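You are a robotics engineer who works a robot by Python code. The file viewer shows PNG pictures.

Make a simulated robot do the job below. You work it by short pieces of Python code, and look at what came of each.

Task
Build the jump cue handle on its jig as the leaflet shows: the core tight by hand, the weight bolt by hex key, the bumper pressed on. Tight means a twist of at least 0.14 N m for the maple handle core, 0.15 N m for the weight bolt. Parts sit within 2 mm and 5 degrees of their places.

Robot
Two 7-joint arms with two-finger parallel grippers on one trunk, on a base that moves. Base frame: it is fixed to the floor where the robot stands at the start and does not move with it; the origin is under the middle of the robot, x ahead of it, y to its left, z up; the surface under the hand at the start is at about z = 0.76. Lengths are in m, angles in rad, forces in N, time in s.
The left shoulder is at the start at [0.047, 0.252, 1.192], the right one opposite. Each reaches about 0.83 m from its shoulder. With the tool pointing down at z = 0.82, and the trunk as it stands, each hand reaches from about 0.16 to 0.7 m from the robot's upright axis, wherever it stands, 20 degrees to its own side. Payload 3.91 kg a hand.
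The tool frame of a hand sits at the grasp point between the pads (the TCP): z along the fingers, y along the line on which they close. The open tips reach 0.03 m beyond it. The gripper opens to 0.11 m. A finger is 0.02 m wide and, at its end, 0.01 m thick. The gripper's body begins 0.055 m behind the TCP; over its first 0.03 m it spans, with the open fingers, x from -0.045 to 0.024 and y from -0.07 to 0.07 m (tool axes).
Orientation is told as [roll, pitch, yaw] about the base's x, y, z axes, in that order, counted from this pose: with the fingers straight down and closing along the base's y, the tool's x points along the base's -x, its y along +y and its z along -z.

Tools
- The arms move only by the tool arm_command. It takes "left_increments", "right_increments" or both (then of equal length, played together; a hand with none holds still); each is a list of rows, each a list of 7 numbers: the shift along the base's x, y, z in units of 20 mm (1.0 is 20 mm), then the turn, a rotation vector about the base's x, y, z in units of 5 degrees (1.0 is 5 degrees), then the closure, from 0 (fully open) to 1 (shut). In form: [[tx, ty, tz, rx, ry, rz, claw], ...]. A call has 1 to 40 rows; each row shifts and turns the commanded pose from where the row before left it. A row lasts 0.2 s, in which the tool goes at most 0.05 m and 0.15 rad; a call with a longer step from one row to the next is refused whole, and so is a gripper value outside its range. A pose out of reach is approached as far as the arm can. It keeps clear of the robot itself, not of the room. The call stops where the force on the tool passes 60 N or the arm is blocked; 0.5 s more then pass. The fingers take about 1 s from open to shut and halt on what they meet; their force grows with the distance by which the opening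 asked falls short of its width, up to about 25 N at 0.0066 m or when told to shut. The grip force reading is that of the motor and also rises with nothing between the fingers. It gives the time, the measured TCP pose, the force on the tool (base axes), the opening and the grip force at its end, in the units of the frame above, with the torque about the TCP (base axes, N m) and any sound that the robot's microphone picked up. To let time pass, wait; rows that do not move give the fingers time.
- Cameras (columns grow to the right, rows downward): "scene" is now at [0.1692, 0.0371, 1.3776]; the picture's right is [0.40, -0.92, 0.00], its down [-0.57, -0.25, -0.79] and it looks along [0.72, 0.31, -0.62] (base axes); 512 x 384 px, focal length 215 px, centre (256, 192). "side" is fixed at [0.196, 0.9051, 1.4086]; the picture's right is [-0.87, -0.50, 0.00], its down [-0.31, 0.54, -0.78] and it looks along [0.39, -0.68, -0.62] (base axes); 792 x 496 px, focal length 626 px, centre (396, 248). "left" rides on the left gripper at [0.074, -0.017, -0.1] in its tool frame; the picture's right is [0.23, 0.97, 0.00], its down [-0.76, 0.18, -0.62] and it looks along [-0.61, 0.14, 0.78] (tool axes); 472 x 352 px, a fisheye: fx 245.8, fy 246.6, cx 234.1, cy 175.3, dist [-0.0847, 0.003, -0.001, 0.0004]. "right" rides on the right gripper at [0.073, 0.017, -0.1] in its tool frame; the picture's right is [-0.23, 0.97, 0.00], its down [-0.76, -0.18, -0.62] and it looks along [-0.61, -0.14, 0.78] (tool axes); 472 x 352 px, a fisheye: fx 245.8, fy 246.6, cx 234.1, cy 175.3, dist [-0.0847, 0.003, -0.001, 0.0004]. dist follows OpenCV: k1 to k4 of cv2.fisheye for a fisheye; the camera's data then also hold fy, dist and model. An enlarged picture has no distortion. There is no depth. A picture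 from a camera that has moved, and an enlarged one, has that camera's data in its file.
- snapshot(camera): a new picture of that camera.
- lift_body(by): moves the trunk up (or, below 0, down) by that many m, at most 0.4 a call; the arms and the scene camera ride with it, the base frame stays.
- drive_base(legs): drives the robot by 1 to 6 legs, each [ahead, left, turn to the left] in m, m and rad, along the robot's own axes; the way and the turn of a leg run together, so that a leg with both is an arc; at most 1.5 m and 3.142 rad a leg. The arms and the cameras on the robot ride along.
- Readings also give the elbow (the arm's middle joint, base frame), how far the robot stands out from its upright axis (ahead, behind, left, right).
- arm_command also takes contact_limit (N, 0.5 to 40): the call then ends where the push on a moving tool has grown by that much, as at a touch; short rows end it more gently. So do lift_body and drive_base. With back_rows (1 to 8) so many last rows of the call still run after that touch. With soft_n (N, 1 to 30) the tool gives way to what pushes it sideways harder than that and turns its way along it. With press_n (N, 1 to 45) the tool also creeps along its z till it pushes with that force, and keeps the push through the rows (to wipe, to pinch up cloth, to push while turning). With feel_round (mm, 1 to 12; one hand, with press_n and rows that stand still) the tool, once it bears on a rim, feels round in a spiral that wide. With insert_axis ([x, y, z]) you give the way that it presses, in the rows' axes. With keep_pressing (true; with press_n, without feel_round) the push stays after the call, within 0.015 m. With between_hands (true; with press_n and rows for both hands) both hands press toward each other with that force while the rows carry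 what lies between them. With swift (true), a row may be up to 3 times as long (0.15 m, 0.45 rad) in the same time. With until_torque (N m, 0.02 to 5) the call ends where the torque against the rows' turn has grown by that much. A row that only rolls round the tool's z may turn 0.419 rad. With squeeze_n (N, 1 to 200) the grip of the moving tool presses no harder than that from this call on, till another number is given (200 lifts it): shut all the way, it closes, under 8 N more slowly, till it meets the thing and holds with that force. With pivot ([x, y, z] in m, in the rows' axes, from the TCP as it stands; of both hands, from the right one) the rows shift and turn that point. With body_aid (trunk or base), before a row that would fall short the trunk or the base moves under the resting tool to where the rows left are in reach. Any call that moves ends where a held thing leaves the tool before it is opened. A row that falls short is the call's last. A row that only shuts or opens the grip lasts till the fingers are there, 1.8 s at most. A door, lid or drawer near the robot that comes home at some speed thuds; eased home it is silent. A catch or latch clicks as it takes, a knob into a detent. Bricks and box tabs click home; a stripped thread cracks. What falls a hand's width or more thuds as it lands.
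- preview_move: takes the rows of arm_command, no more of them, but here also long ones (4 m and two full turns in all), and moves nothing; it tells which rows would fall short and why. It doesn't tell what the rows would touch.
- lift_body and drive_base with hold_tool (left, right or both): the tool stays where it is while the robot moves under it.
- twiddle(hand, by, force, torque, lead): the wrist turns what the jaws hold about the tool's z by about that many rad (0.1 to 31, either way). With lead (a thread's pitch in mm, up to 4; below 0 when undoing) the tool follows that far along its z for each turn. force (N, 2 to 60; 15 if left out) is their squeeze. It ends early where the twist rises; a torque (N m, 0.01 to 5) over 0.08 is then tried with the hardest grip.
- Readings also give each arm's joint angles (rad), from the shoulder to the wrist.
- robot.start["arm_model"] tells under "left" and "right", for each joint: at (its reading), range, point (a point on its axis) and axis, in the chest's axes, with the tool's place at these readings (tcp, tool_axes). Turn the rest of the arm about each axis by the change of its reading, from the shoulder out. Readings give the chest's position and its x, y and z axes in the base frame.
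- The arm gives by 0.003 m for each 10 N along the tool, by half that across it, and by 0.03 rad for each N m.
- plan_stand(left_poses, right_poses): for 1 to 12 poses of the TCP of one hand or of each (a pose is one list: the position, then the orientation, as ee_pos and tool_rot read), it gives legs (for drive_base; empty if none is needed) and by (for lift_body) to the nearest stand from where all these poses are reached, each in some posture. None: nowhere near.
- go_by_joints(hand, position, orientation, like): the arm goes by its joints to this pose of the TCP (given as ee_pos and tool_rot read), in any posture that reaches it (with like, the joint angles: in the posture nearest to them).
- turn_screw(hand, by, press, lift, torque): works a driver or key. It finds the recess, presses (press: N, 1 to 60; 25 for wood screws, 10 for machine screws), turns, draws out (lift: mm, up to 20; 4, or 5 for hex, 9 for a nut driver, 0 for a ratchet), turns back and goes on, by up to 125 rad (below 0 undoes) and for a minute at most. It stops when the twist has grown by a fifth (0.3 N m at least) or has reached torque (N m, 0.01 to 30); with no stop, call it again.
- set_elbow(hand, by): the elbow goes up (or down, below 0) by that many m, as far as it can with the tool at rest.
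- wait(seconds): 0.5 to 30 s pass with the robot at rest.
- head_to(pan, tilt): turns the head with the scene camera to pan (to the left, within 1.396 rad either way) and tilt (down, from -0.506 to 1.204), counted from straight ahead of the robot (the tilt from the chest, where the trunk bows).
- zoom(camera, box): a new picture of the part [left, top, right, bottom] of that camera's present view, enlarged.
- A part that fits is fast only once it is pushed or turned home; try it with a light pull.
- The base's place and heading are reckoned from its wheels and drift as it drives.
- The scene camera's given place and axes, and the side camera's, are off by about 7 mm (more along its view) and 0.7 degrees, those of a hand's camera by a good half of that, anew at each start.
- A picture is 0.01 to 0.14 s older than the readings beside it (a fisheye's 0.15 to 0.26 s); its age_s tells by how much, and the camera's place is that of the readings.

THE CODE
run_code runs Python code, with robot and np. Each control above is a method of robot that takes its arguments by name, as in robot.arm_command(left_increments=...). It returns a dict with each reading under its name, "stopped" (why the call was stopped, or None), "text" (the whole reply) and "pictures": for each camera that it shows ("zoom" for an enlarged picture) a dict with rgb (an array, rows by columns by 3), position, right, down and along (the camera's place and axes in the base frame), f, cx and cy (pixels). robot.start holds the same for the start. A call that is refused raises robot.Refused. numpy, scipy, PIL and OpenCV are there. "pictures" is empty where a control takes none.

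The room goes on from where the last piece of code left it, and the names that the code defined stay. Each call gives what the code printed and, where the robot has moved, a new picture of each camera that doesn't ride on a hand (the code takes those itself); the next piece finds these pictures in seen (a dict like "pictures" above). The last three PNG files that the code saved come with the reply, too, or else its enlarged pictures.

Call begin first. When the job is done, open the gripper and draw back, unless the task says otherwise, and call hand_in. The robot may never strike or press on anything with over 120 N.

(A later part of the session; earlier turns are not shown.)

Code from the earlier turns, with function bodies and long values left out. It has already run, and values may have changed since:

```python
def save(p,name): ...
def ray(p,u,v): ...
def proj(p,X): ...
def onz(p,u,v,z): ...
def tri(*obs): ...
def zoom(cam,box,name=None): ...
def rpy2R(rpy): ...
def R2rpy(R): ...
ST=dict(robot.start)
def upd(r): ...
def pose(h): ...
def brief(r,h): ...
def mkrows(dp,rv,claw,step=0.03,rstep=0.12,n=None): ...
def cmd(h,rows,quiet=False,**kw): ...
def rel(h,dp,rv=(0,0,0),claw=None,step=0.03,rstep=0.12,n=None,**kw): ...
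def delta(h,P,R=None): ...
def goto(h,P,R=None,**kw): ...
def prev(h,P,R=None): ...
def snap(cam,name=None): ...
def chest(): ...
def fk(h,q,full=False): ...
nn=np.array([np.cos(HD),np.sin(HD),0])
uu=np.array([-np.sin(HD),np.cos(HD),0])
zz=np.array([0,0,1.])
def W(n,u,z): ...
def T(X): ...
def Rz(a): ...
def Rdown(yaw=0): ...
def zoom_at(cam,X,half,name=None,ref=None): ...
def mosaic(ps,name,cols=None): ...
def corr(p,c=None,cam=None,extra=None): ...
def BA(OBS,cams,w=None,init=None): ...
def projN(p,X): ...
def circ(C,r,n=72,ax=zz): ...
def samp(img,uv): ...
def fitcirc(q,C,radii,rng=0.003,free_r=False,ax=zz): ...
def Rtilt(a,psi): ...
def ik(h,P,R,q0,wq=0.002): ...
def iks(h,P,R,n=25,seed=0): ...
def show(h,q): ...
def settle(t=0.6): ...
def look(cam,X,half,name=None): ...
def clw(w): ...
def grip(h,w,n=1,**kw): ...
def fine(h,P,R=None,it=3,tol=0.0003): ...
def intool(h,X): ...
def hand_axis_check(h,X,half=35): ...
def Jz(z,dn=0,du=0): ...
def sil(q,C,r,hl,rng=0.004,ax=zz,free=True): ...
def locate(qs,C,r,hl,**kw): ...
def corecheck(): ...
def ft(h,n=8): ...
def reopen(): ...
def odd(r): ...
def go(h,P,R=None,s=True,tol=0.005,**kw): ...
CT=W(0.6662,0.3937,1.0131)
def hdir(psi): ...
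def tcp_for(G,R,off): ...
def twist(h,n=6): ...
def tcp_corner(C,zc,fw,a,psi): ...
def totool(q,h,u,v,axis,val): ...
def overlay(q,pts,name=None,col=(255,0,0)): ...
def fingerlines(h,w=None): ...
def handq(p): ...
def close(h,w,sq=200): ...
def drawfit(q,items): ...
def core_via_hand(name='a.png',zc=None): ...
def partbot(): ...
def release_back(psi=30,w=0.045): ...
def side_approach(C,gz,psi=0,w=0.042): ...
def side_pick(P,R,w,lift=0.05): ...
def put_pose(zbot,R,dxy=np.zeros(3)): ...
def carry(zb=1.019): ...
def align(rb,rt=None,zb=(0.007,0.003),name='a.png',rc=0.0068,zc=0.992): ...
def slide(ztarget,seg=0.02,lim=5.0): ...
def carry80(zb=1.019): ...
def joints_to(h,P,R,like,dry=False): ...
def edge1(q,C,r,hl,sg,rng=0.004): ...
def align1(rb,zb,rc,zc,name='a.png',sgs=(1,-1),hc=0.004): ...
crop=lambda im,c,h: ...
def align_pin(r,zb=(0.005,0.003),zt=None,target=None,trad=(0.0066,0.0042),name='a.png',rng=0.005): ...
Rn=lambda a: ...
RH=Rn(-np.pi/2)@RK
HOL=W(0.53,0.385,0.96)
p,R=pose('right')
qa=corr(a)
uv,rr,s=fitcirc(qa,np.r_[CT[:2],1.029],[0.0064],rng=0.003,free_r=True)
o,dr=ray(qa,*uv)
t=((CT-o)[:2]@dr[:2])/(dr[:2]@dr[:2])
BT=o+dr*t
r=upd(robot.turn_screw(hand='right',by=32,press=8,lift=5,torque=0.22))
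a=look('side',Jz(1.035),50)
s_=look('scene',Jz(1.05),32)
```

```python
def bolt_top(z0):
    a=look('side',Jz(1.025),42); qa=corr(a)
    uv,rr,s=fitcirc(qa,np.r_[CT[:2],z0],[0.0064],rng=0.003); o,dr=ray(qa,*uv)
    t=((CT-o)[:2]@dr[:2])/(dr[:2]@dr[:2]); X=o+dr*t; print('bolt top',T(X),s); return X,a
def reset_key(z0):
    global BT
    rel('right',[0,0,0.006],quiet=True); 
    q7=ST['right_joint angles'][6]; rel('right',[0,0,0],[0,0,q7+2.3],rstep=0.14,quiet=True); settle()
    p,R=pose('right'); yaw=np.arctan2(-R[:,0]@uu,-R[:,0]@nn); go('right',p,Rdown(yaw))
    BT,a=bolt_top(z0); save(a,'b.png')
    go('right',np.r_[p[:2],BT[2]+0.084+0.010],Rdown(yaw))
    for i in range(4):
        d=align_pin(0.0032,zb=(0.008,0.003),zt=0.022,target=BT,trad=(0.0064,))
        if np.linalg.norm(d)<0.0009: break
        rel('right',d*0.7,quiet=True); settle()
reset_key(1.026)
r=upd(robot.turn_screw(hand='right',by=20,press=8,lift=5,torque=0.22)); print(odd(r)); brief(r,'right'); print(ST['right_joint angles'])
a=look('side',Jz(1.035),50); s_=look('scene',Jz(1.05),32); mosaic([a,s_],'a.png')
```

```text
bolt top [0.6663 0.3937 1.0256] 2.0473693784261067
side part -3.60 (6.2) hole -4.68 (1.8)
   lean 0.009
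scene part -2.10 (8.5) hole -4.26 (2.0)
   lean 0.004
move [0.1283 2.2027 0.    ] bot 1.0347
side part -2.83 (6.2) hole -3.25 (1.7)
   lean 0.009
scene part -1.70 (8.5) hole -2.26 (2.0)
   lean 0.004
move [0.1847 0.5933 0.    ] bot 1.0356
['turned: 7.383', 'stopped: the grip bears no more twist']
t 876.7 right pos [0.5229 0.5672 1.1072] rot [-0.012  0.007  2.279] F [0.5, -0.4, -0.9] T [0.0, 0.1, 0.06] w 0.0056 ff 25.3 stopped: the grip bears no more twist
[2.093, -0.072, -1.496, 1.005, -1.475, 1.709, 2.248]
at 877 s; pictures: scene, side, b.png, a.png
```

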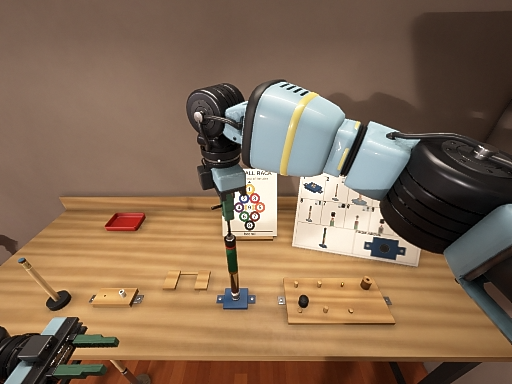

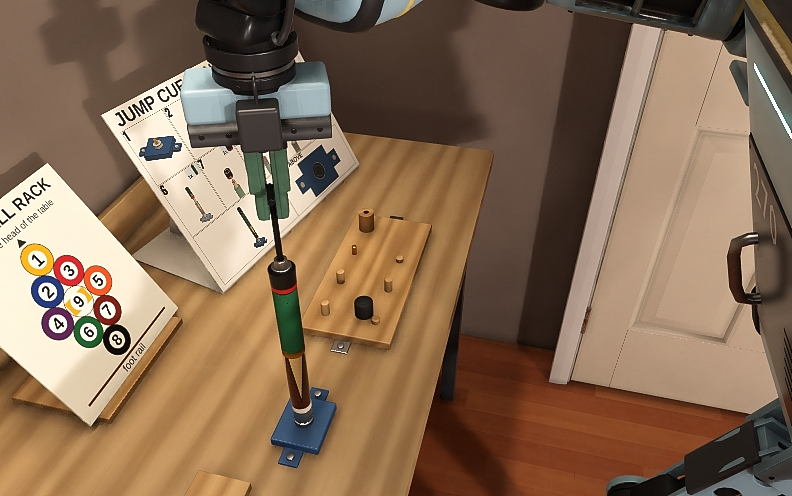

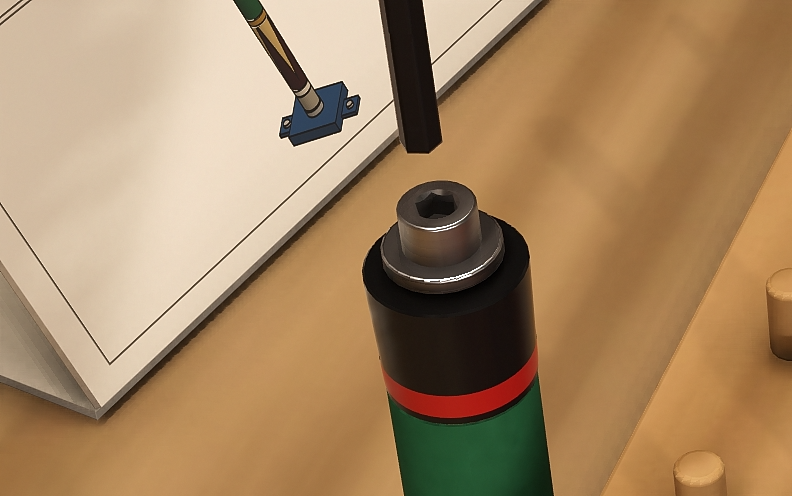

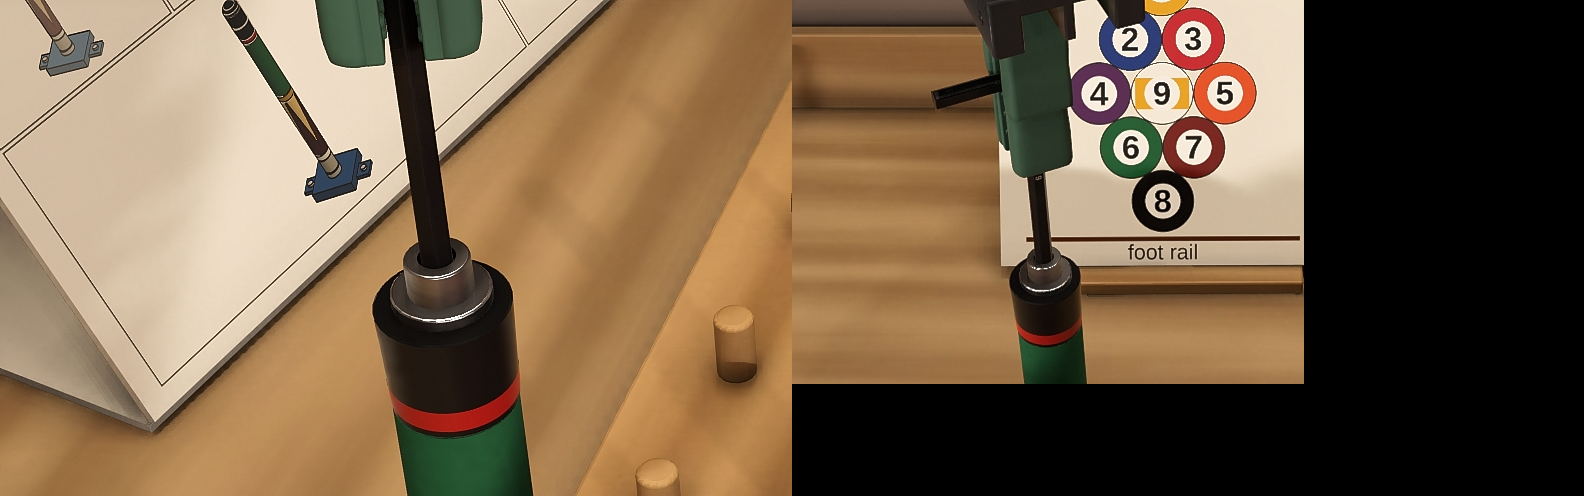

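```python
print('now',twist('right'))
for i in range(12):
    r=cmd('right',[[0,0,0,0,0,-0.025/np.radians(5),1.0]],quiet=True)
    tw,F,Tq=twist('right',6); print(ST['right_tool_rot'],round(tw,3),F,Tq,ST['right_width'],odd(r))
    if tw>0.205 or ST['right_width']>0.0075: break
a=look('side',Jz(1.06),70); s_=look('scene',Jz(1.07),32); z=look('right',pose('right')[0]-zz*0.03,70); mosaic([a,s_],'a.png'); save(z,'b.png')
```

```text
now (np.float64(0.03531150944355839), array([-0.6817, -0.32  , -0.46  ]), array([-0.0283,  0.0533,  0.0367]))
[-0.013, 0.009, 2.251] 0.074 [-0.695  -0.1917 -0.0217] [-0.0483  0.09    0.075 ] 0.0056 []
[-0.012, 0.009, 2.227] 0.084 [-1.1583 -0.4817 -0.0217] [-0.025   0.1133  0.0867] 0.0056 []
[-0.014, 0.012, 2.201] 0.065 [-0.8133 -0.1933 -0.1567] [-0.0333  0.0533  0.0667] 0.0056 []
[-0.012, 0.012, 2.176] 0.094 [ 0.08   -1.5117 -0.085 ] [-0.0783  0.005   0.0933] 0.0056 []
[-0.01, 0.007, 2.153] 0.077 [-1.465  -0.4767 -0.3167] [-0.0317  0.1167  0.08  ] 0.0054 []
[-0.013, 0.009, 2.129] 0.089 [-0.75   -0.175  -0.1017] [-0.025   0.0667  0.09  ] 0.0057 []
[-0.01, 0.008, 2.104] 0.094 [-1.695  -0.5633 -0.1267] [-0.0333  0.1083  0.0967] 0.0057 []
[-0.013, 0.007, 2.078] 0.086 [-1.755  -0.6567 -0.1617] [-0.0267  0.1233  0.09  ] 0.0057 []
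[-0.011, 0.008, 2.053] 0.099 [-0.6083 -0.215  -0.035 ] [-0.0067  0.0467  0.1   ] 0.0057 []
[-0.01, 0.008, 2.027] 0.11 [-0.18   -0.1133 -0.1283] [-0.015   0.0217  0.11  ] 0.0052 []
[-0.009, 0.007, 2.003] 0.076 [-1.2833 -0.285  -0.255 ] [-0.02    0.0883  0.0783] 0.0058 []
[-0.017, 0.009, 1.977] 0.088 [0.0717 0.2317 0.0767] [-0.0183  0.0367  0.0883] 0.0058 []
at 922 s; pictures: scene, side, a.png, b.png
```

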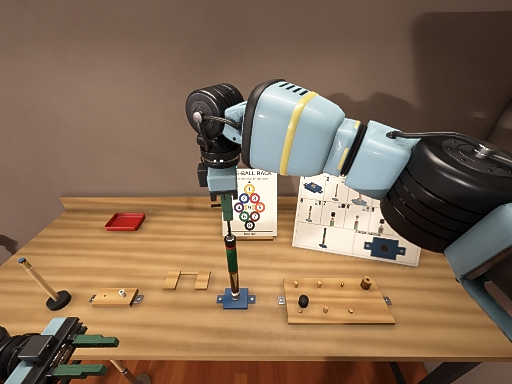

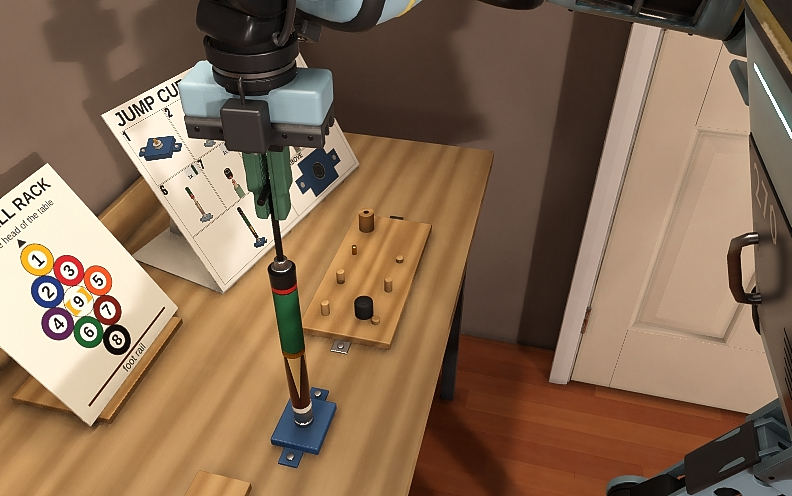

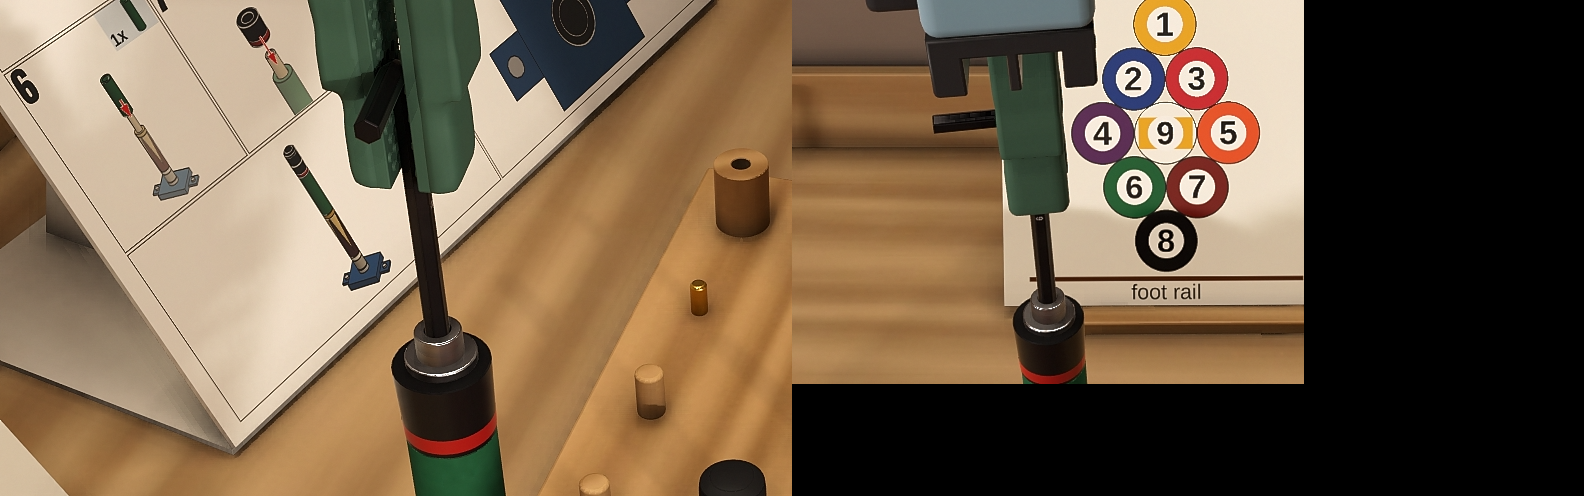

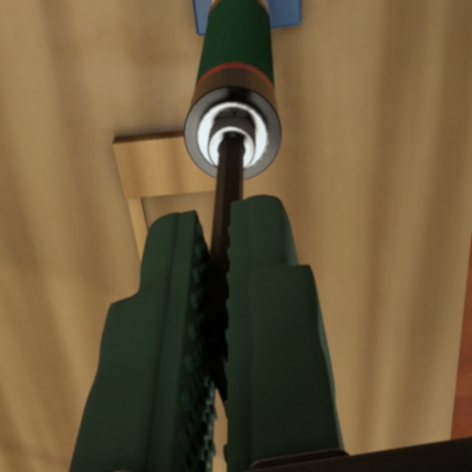

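```python
rel('right',[0,0,0],[0,0,0.05],quiet=True); settle(0.5)
pin_,Rin=pose('right'); print(T(pin_))
r=rel('right',[0,0,0.012],step=0.002,contact_limit=6); settle()
BT,a=bolt_top(1.024); save(a,'b.png')
p,R=pose('right'); yaw=np.arctan2(-R[:,0]@uu,-R[:,0]@nn); go('right',p,Rdown(yaw))
rel('right',[0,0,0],[0,0,4*np.pi/3],rstep=0.14); settle(); print(ST['right_joint angles'])
for i in range(5):
    d=align_pin(0.0032,zb=(0.008,0.003),zt=0.022,target=BT,trad=(0.0064,))
    if np.linalg.norm(d)<0.0005: break
    rel('right',d*0.7,quiet=True); settle()
```

```text
[0.6639 0.3915 1.1098]
t 924.8 right pos [0.5236 0.5687 1.1209] rot [-0.017  0.008  2.024] F [0.1, -0.3, 0.0] T [0.01, -0.01, -0.01] w 0.0056 ff 25.0 stopped: None
bolt top [0.6663 0.3937 1.0242] 1.9305596564712806
t 932.9 right pos [0.5232 0.568  1.1208] rot [ 0.004 -0.002 -0.068] F [0.0, -0.2, -0.1] T [0.03, 0.01, -0.01] w 0.0056 ff 24.9 stopped: None
[2.075, -0.08, -1.419, 0.984, -1.522, 1.765, -1.693]
side part -2.15 (6.7) hole -1.53 (2.1)
   lean 0.014
scene part -1.05 (9.9) hole -1.72 (2.2)
   lean 0.000
move [-0.953   0.5296  0.    ] bot 1.0368
side part -2.15 (6.7) hole -1.53 (2.1)
   lean 0.014
scene part -1.05 (10.1) hole -1.60 (2.2)
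   lean 0.000
move [-0.895   0.4194  0.    ] bot 1.0368
side part -2.15 (6.8) hole -1.54 (2.1)
   lean 0.014
scene part -1.00 (10.0) hole -1.60 (2.2)
   lean 0.000
move [-0.9136  0.4623  0.    ] bot 1.0368
side part -4.35 (6.2) hole -4.92 (1.9)
   lean 0.014
scene part -1.05 (10.2) hole -0.87 (1.9)
   lean 0.000
move [ 0.6665 -0.0768  0.    ] bot 1.0361
side part -2.15 (7.0) hole -1.72 (2.1)
   lean 0.014
scene part 0.20 (10.0) hole 0.15 (2.2)
   lean -0.004
move [-0.4631 -0.0249  0.    ] bot 1.0378
at 938 s; pictures: scene, side, b.png, a.png
```

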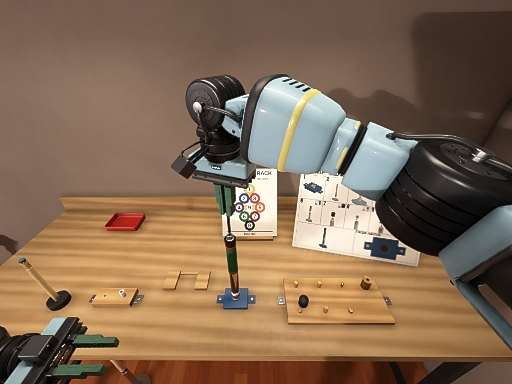

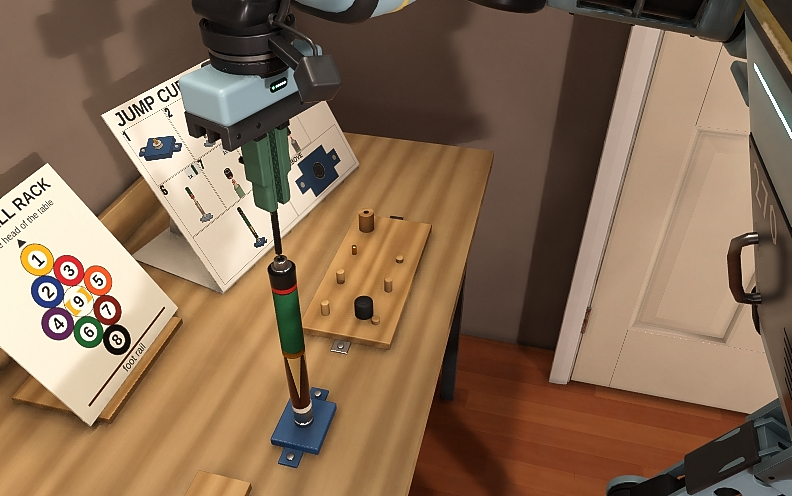

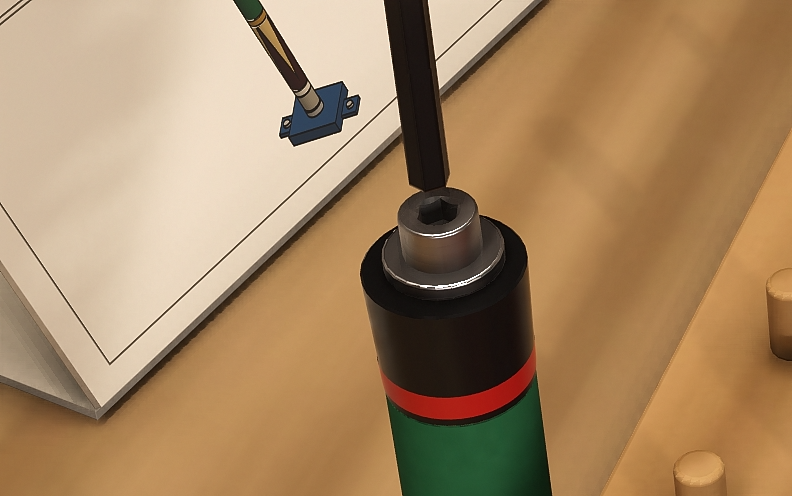

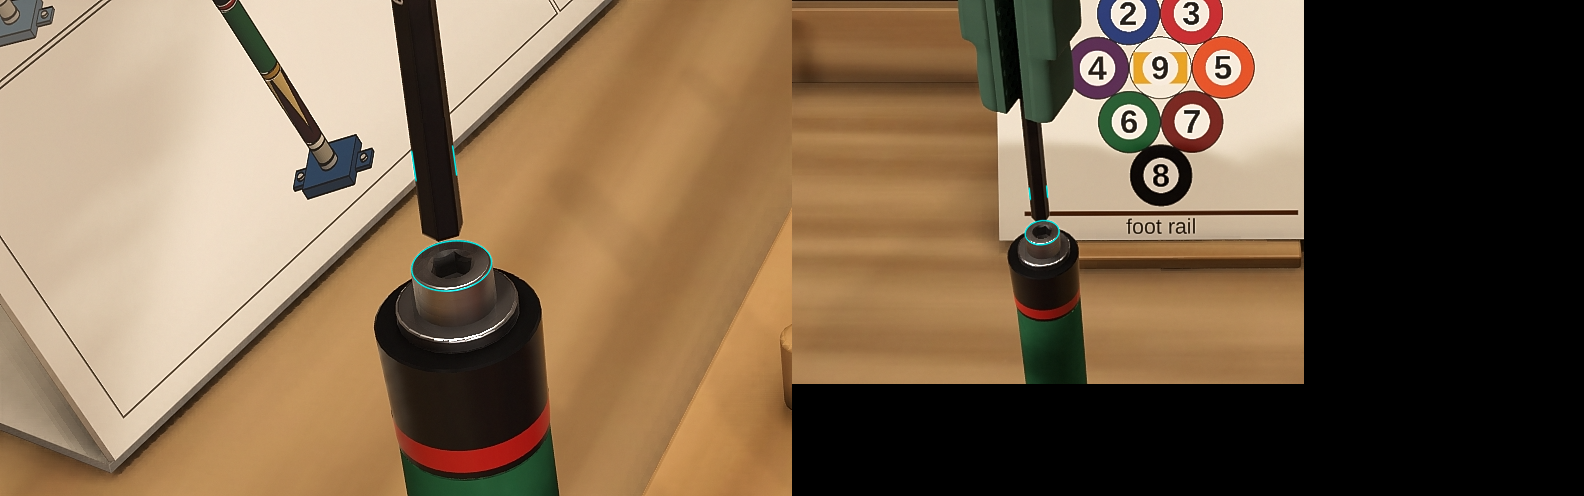

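```python
r=rel('right',d*0.4+[0,0,-0.004],n=4,contact_limit=4)
if not r['stopped']: r=rel('right',[0,0,-0.014],step=0.001,contact_limit=4)
settle(); print(T(pose('right')[0]),ST['right_mean force'])
a=look('side',Jz(1.03),42); s_=look('scene',Jz(1.05),32); mosaic([a,s_],'a.png')
```

```text
t 938.9 right pos [0.5221 0.5677 1.116 ] rot [ 0.004  0.    -0.063] F [0.3, -0.2, -0.8] T [-0.02, -0.02, 0.0] w 0.0056 ff 24.8 stopped: None
t 940.7 right pos [0.5212 0.5683 1.1147] rot [ 0.004  0.    -0.063] F [0.0, -1.1, 1.2] T [0.0, 0.02, 0.0] w 0.0056 ff 25.7 stopped: stopped in row 6 (right hand): the force on the tool changed by as much as was asked; the commanded pose now lies on the row's line, as far along as the tool got
[0.6635 0.393  1.1148] [0.19, -0.18, 0.08]
at 941 s; pictures: scene, side, a.png
```

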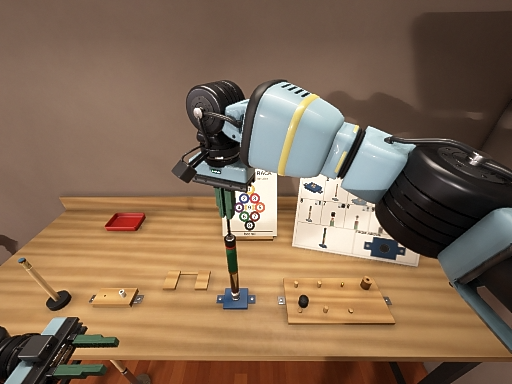

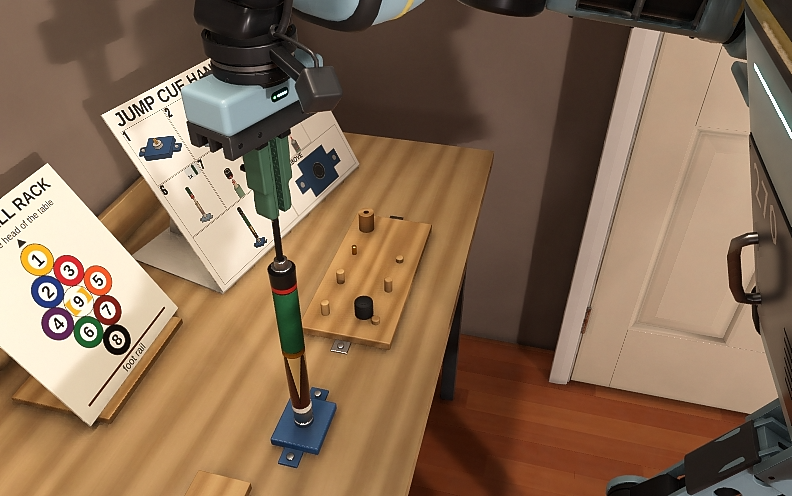

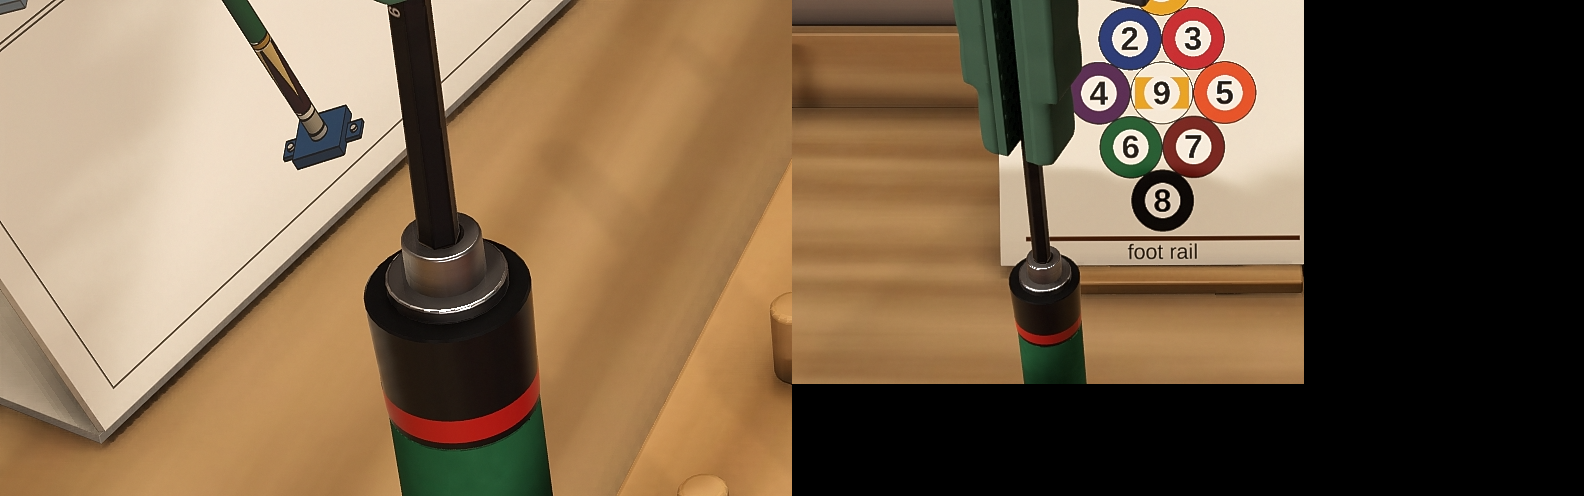

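```python
r=cmd('right',[[0,0,0,0,0,0,1.0]]*5,press_n=7,feel_round=2); print(odd(r)); settle(); print(T(pose('right')[0]),ST['right_mean force'])
a=look('side',Jz(1.03),42); s_=look('scene',Jz(1.05),32); mosaic([a,s_],'a.png')
```

```text
t 958.2 right pos [0.5211 0.5667 1.107 ] rot [ 0.011 -0.003 -0.04 ] F [2.2, 0.9, 5.7] T [0.2, -0.13, 0.01] w 0.0056 ff 25.3 stopped: None
['the right tool went since the first touch: [0.0, -0.0014, -0.0035]']
[0.6629 0.3914 1.107 ] [1.77, 2.7, 5.62]
at 959 s; pictures: scene, side, a.png
```

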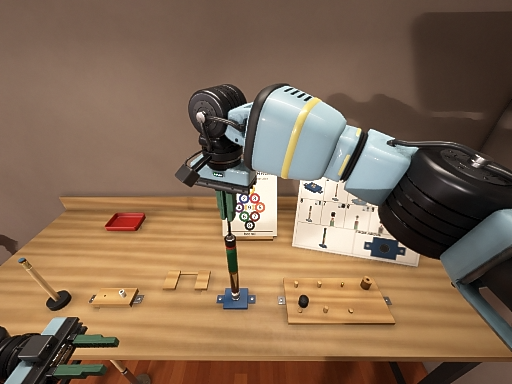

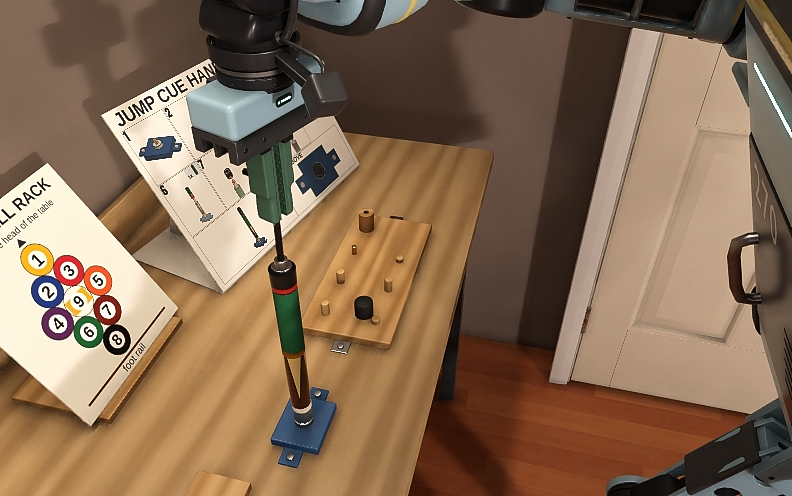

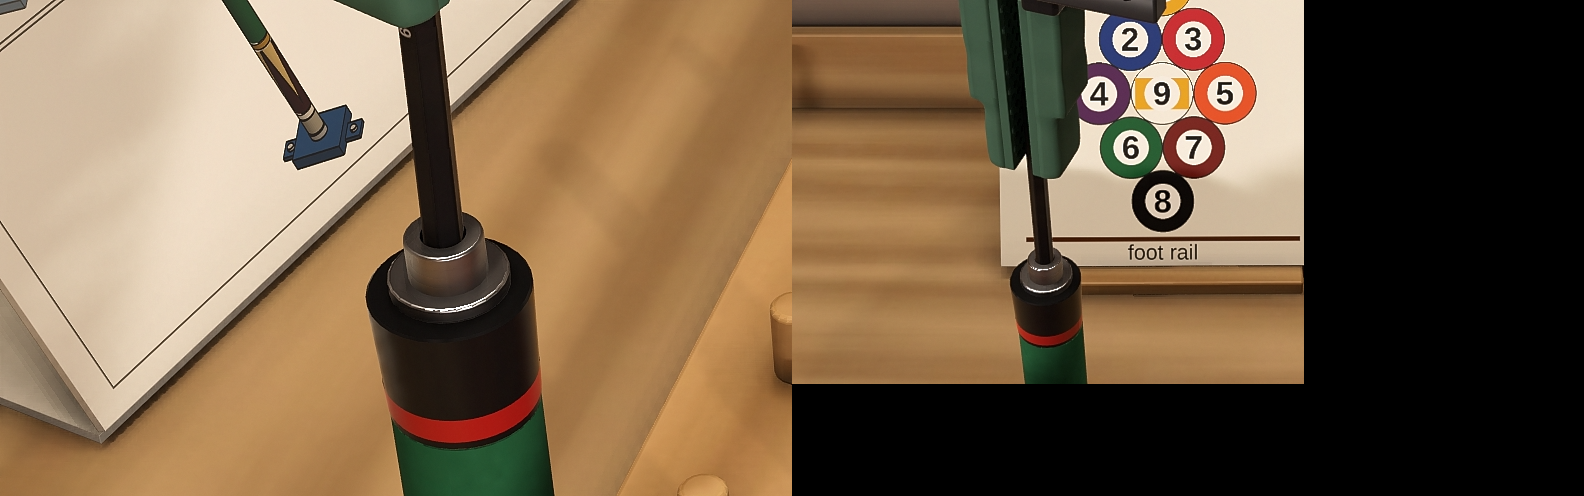

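```python
F=np.array(ST['right_mean force']); rel('right',F*[1,1,0]*0.0003,quiet=True); print('now',twist('right',4))
for i in range(16):
    r=cmd('right',[[0,0,0,0,0,-0.04/np.radians(5),1.0]]*2,quiet=True)
    tw,F,Tq=twist('right',5); print(ST['right_tool_rot'],ST['right_ee_pos'][2],round(tw,3),F,Tq,ST['right_width'],odd(r))
    if tw>0.195 or ST['right_width']>0.0075: break
    if np.hypot(*F[:2])>1.5: rel('right',F*[1,1,0]*0.0002,quiet=True)
a=look('side',Jz(1.06),70); s_=look('scene',Jz(1.07),32); mosaic([a,s_],'a.png')
```

```text
now (np.float64(0.003161107769931568), array([0.825 , 0.4625, 6.04  ]), array([ 0.04  , -0.0475,  0.0025]))
[0.008, -0.004, -0.137] 1.1078 0.109 [1.94  1.71  5.892] [ 0.032 -0.034  0.106] 0.0056 []
[0.005, 0.001, -0.219] 1.1078 0.115 [0.616 0.854 5.988] [-0.03   0.014  0.114] 0.0057 []
[0.003, -0.004, -0.301] 1.1093 0.146 [2.28 0.24 6.15] [-0.086 -0.014  0.144] 0.0055 []
[0.006, -0.006, -0.377] 1.1093 0.132 [2.074 1.056 6.07 ] [-0.032 -0.022  0.13 ] 0.0058 []
[-0.001, 0.001, -0.454] 1.1072 0.123 [0.744 0.552 6.03 ] [-0.05  -0.01   0.122] 0.0058 []
[0.006, -0.002, -0.539] 1.1071 0.155 [0.786 1.102 6.104] [-0.052  0.008  0.154] 0.0058 []
[0.006, -0.003, -0.614] 1.107 0.149 [0.958 0.958 6.118] [-0.05   0.006  0.148] 0.0058 []
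[0.002, -0.001, -0.695] 1.1069 0.167 [1.07  0.798 6.106] [-0.086  0.012  0.166] 0.006 []
[0.003, 0.001, -0.773] 1.1069 0.181 [0.866 1.228 6.164] [-0.068  0.016  0.18 ] 0.0059 []
[0.001, -0.001, -0.851] 1.1068 0.194 [-0.286  0.326  5.986] [-0.092  0.092  0.194] 0.0058 []
[-0.002, 0.003, -0.931] 1.1068 0.176 [-0.412  1.292  6.262] [-0.1    0.078  0.176] 0.0063 []
[0.0, -0.001, -1.012] 1.1084 0.183 [0.33  0.776 6.238] [-0.092  0.082  0.184] 0.0062 []
[-0.001, 0.004, -1.095] 1.1083 0.168 [-0.382  1.212  6.24 ] [-0.1   0.13  0.17] 0.0067 []
[-0.001, 0.002, -1.171] 1.1077 0.183 [0.226 0.846 5.876] [-0.074  0.138  0.184] 0.0066 []
[0.0, 0.001, -1.252] 1.1076 0.168 [0.266 1.038 6.098] [-0.096  0.15   0.17 ] 0.0068 []
[-0.002, 0.001, -1.335] 1.1075 0.176 [-0.474  0.968  6.022] [-0.076  0.19   0.178] 0.0072 []
at 1015 s; pictures: scene, side, a.png
```

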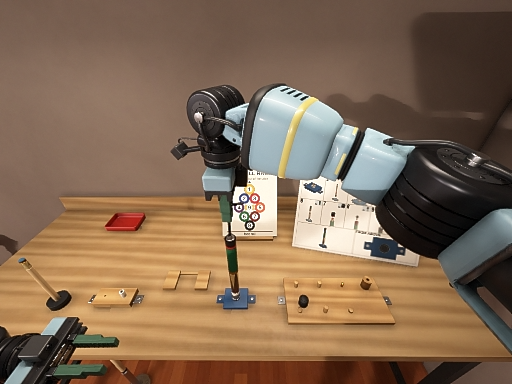

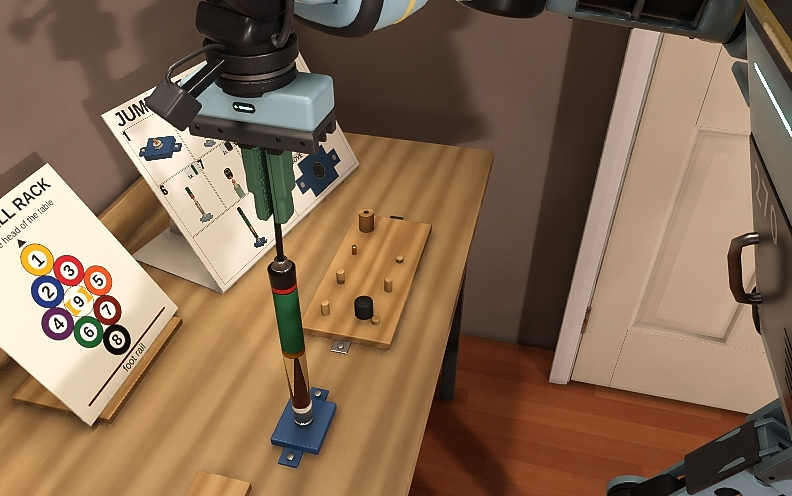

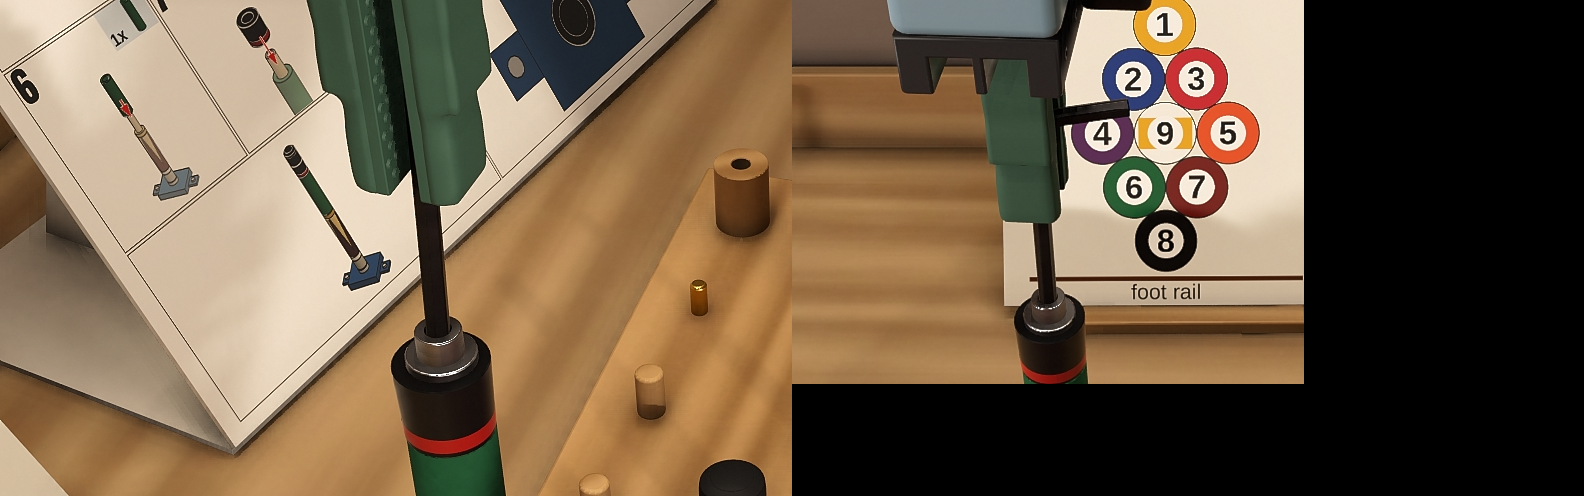

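```python
for i in range(10):
    r=cmd('right',[[0,0,0,0,0,0.03/np.radians(5),1.0]],quiet=True)
    tw,F,Tq=twist('right',3); print(ST['right_tool_rot'],round(tw,3),F,Tq,ST['right_width'])
    if tw<0.025: break
rel('right',[0,0,0.0012],quiet=True); settle(0.5); print(ST['right_mean force'])
p,R=pose('right'); z=look('right',p-zz*0.02,70); s_=look('scene',Jz(1.07),32); a=look('side',Jz(0.83),60); mosaic([z,s_],'a.png'); save(a,'b.png')
```

```text
[-0.003, 0.001, -1.305] 0.134 [-0.5067  1.4067  5.8133] [-0.0533  0.1367  0.1367] 0.0069
[0.001, 0.006, -1.277] 0.155 [-0.77    1.9467  3.6433] [0.     0.1067 0.16  ] 0.0066
[0.003, -0.006, -1.246] 0.121 [0.2967 1.04   3.9933] [-0.0867 -0.0167  0.12  ] 0.0062
[0.003, 0.004, -1.218] 0.118 [0.5233 1.6133 3.9433] [-0.0233 -0.0333  0.12  ] 0.0058
[0.006, 0.002, -1.185] 0.103 [0.8467 1.0133 4.1033] [-0.06   -0.05    0.1033] 0.006
[0.006, 0.001, -1.156] 0.096 [0.29   0.92   4.0467] [-0.0567 -0.05    0.0967] 0.0059
[0.003, 0.001, -1.13] 0.033 [0.1333 0.5733 3.9933] [-0.0067 -0.02    0.0333] 0.0057
[0.007, 0.003, -1.102] 0.017 [0.13   0.5067 3.9933] [ 0.0167 -0.0167  0.0167] 0.0057
[0.13, 0.3, 2.21]
at 1031 s; pictures: scene, side, a.png, b.png
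```

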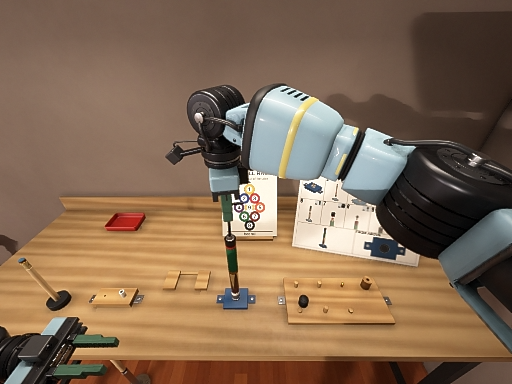

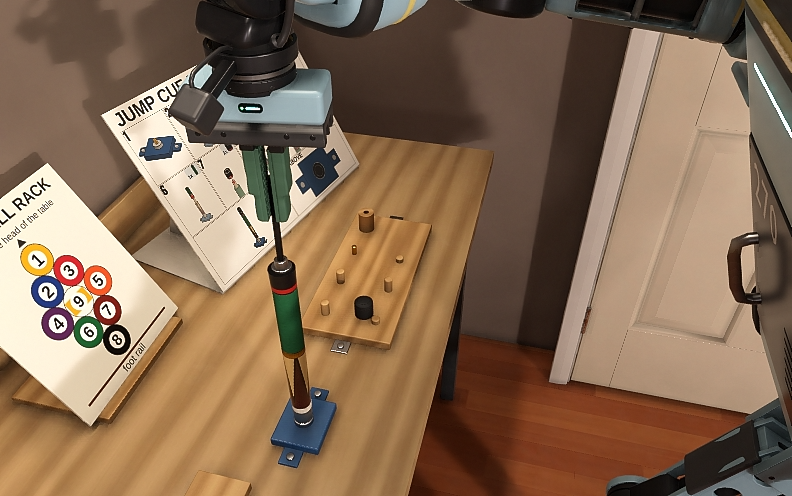

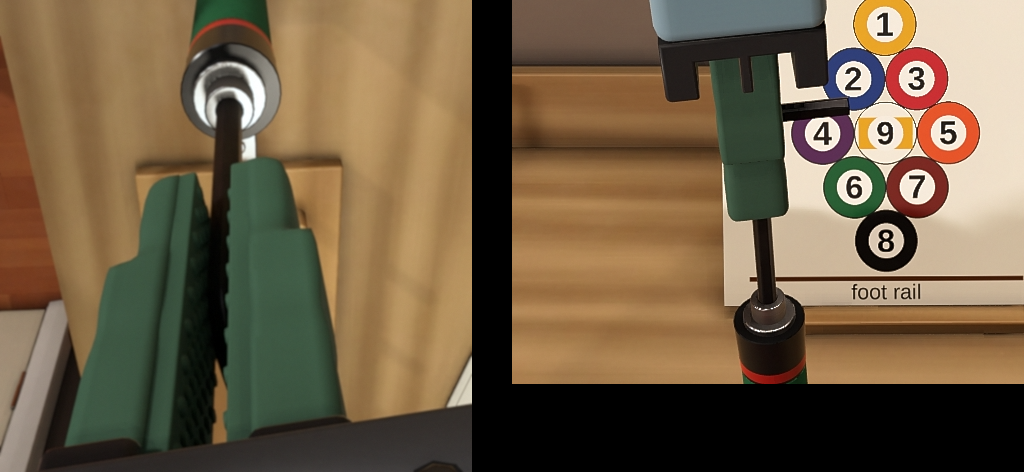

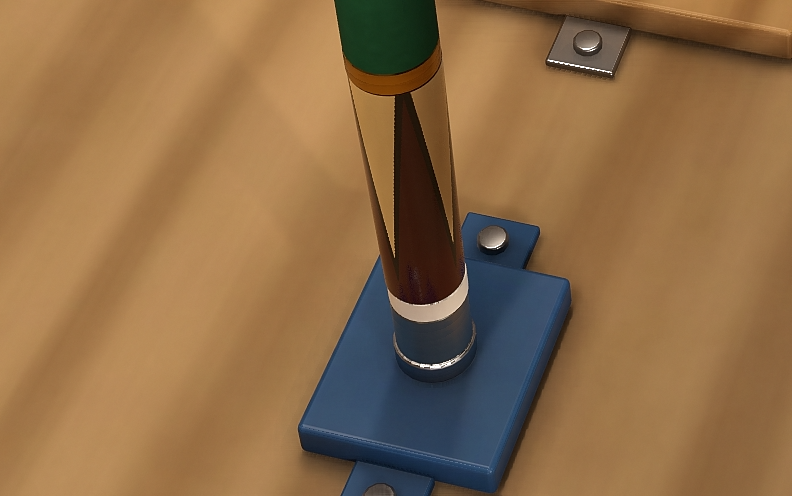

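```python
r=grip('right',0.010); print(odd(r)); settle(0.5)
s0=look('scene',Jz(1.07),32)
p,R=pose('right'); r=rel('right',-R[:,0]*0.0065,n=4); settle()
s1=look('scene',Jz(1.07),32); a=look('side',Jz(1.07),70)
mosaic([s0,s1],'a.png'); save(a,'b.png')
```

```text
t 1031.7 right pos [0.5232 0.569  1.1066] rot [ 0.005  0.    -1.105] F [0.6, 0.6, 0.9] T [0.02, 0.01, 0.0] w 0.0091 ff 0.1 stopped: None
[]
t 1033.6 right pos [0.5271 0.563  1.1069] rot [ 0.005  0.    -1.105] F [-0.6, -0.1, -0.3] T [-0.03, -0.01, -0.01] w 0.0091 ff 0.1 stopped: None
at 1034 s; pictures: scene, side, a.png, b.png
```

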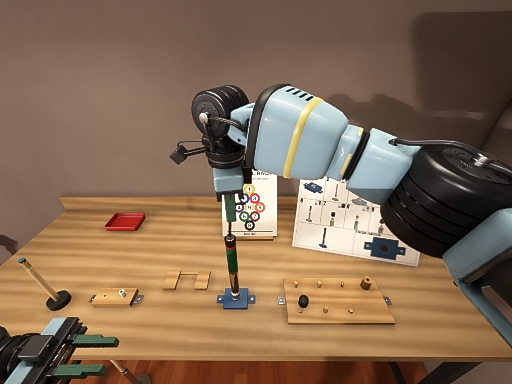

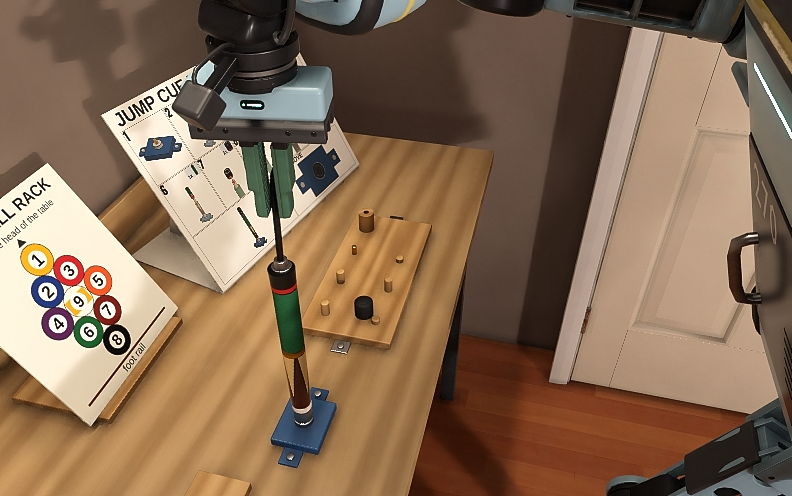

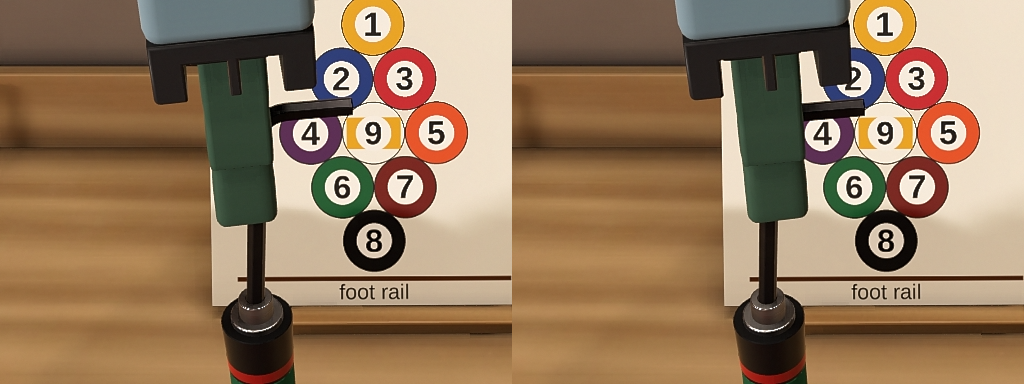

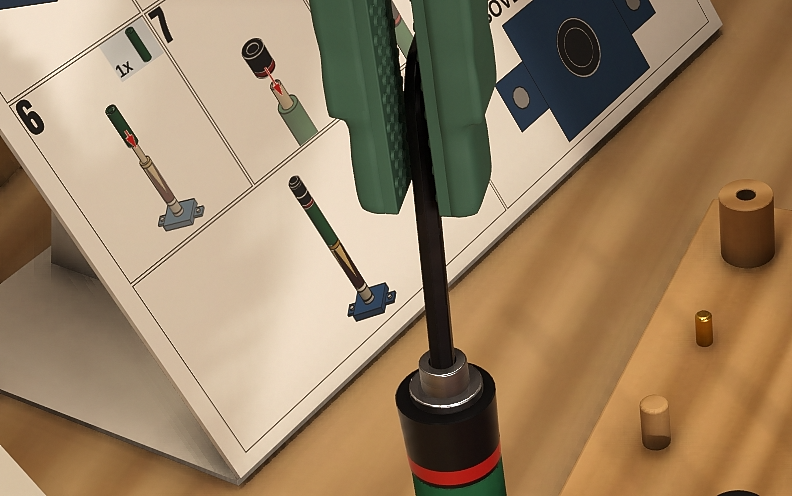

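```python
p,R=pose('right'); r=rel('right',-R[:,0]*0.003,n=2,quiet=True); settle()
cmd('right',[[0,0,0,0,0,0,clw(x)] for x in (0.005,0.002)]+[[0,0,0,0,0,0,1.0]]*3,squeeze_n=200)
s0=look('scene',Jz(1.07),32); a0=look('side',Jz(0.83),60)
AX=W(0.6642,0.3927,0)   # the bolt's axis in this arm's readings
def twist(h,n=6):
    F,Tq=ft(h,n); p,_=pose(h); d=(p-AX)*[1,1,0]; return Tq[2]+np.cross(d,F)[2],F,Tq
print(intool('right',AX+zz*1.024),twist('right',4))
rel('right',[0,0,-0.001],quiet=True)
hist=[]
for i in range(18):
    p,_=pose('right'); piv=(AX-p)*[1,1,0]
    r=cmd('right',[[0,0,0,0,0,-0.03/np.radians(5),1.0]]*2,pivot=[float(x) for x in piv],quiet=True)
    tw,F,Tq=twist('right',6); hist.append(tw); print(ST['right_tool_rot'],ST['right_ee_pos'][2],round(tw,3),F,Tq,ST['right_width'],odd(r))
    if np.mean(hist[-2:])>0.225 or tw>0.25 or ST['right_width']>0.0072: break
    if np.hypot(*F[:2])>1.5: rel('right',F*[1,1,0]*0.0002,quiet=True)
a=look('side',Jz(0.83),60); s_=look('scene',Jz(1.07),32); mosaic([s0,s_],'a.png'); mosaic([a0,a],'b.png')
```

```text
t 1047.2 right pos [0.527  0.5586 1.1069] rot [ 0.007  0.001 -1.104] F [0.6, -0.2, -0.7] T [0.01, -0.07, 0.05] w 0.0059 ff 4.6 stopped: None
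[ 0.0109 -0.0008  0.0829] (np.float64(0.03432709489031682), array([-0.195 ,  0.24  ,  0.1925]), array([ 0.02 , -0.05 ,  0.035]))
[0.003, 0.001, -1.157] 1.1057 0.083 [-0.19    0.375   3.4633] [-0.025   0.0167  0.0833] 0.0067 []
[0.002, 0.0, -1.216] 1.1056 0.114 [-0.0917  0.3083  2.6567] [-0.0267  0.02    0.1133] 0.0072 []
[-0.003, 0.002, -1.271] 1.1068 0.123 [-0.1983  0.5817  2.67  ] [-0.025   0.0483  0.1233] 0.0077 []
at 1061 s; pictures: scene, side, a.png, b.png
```

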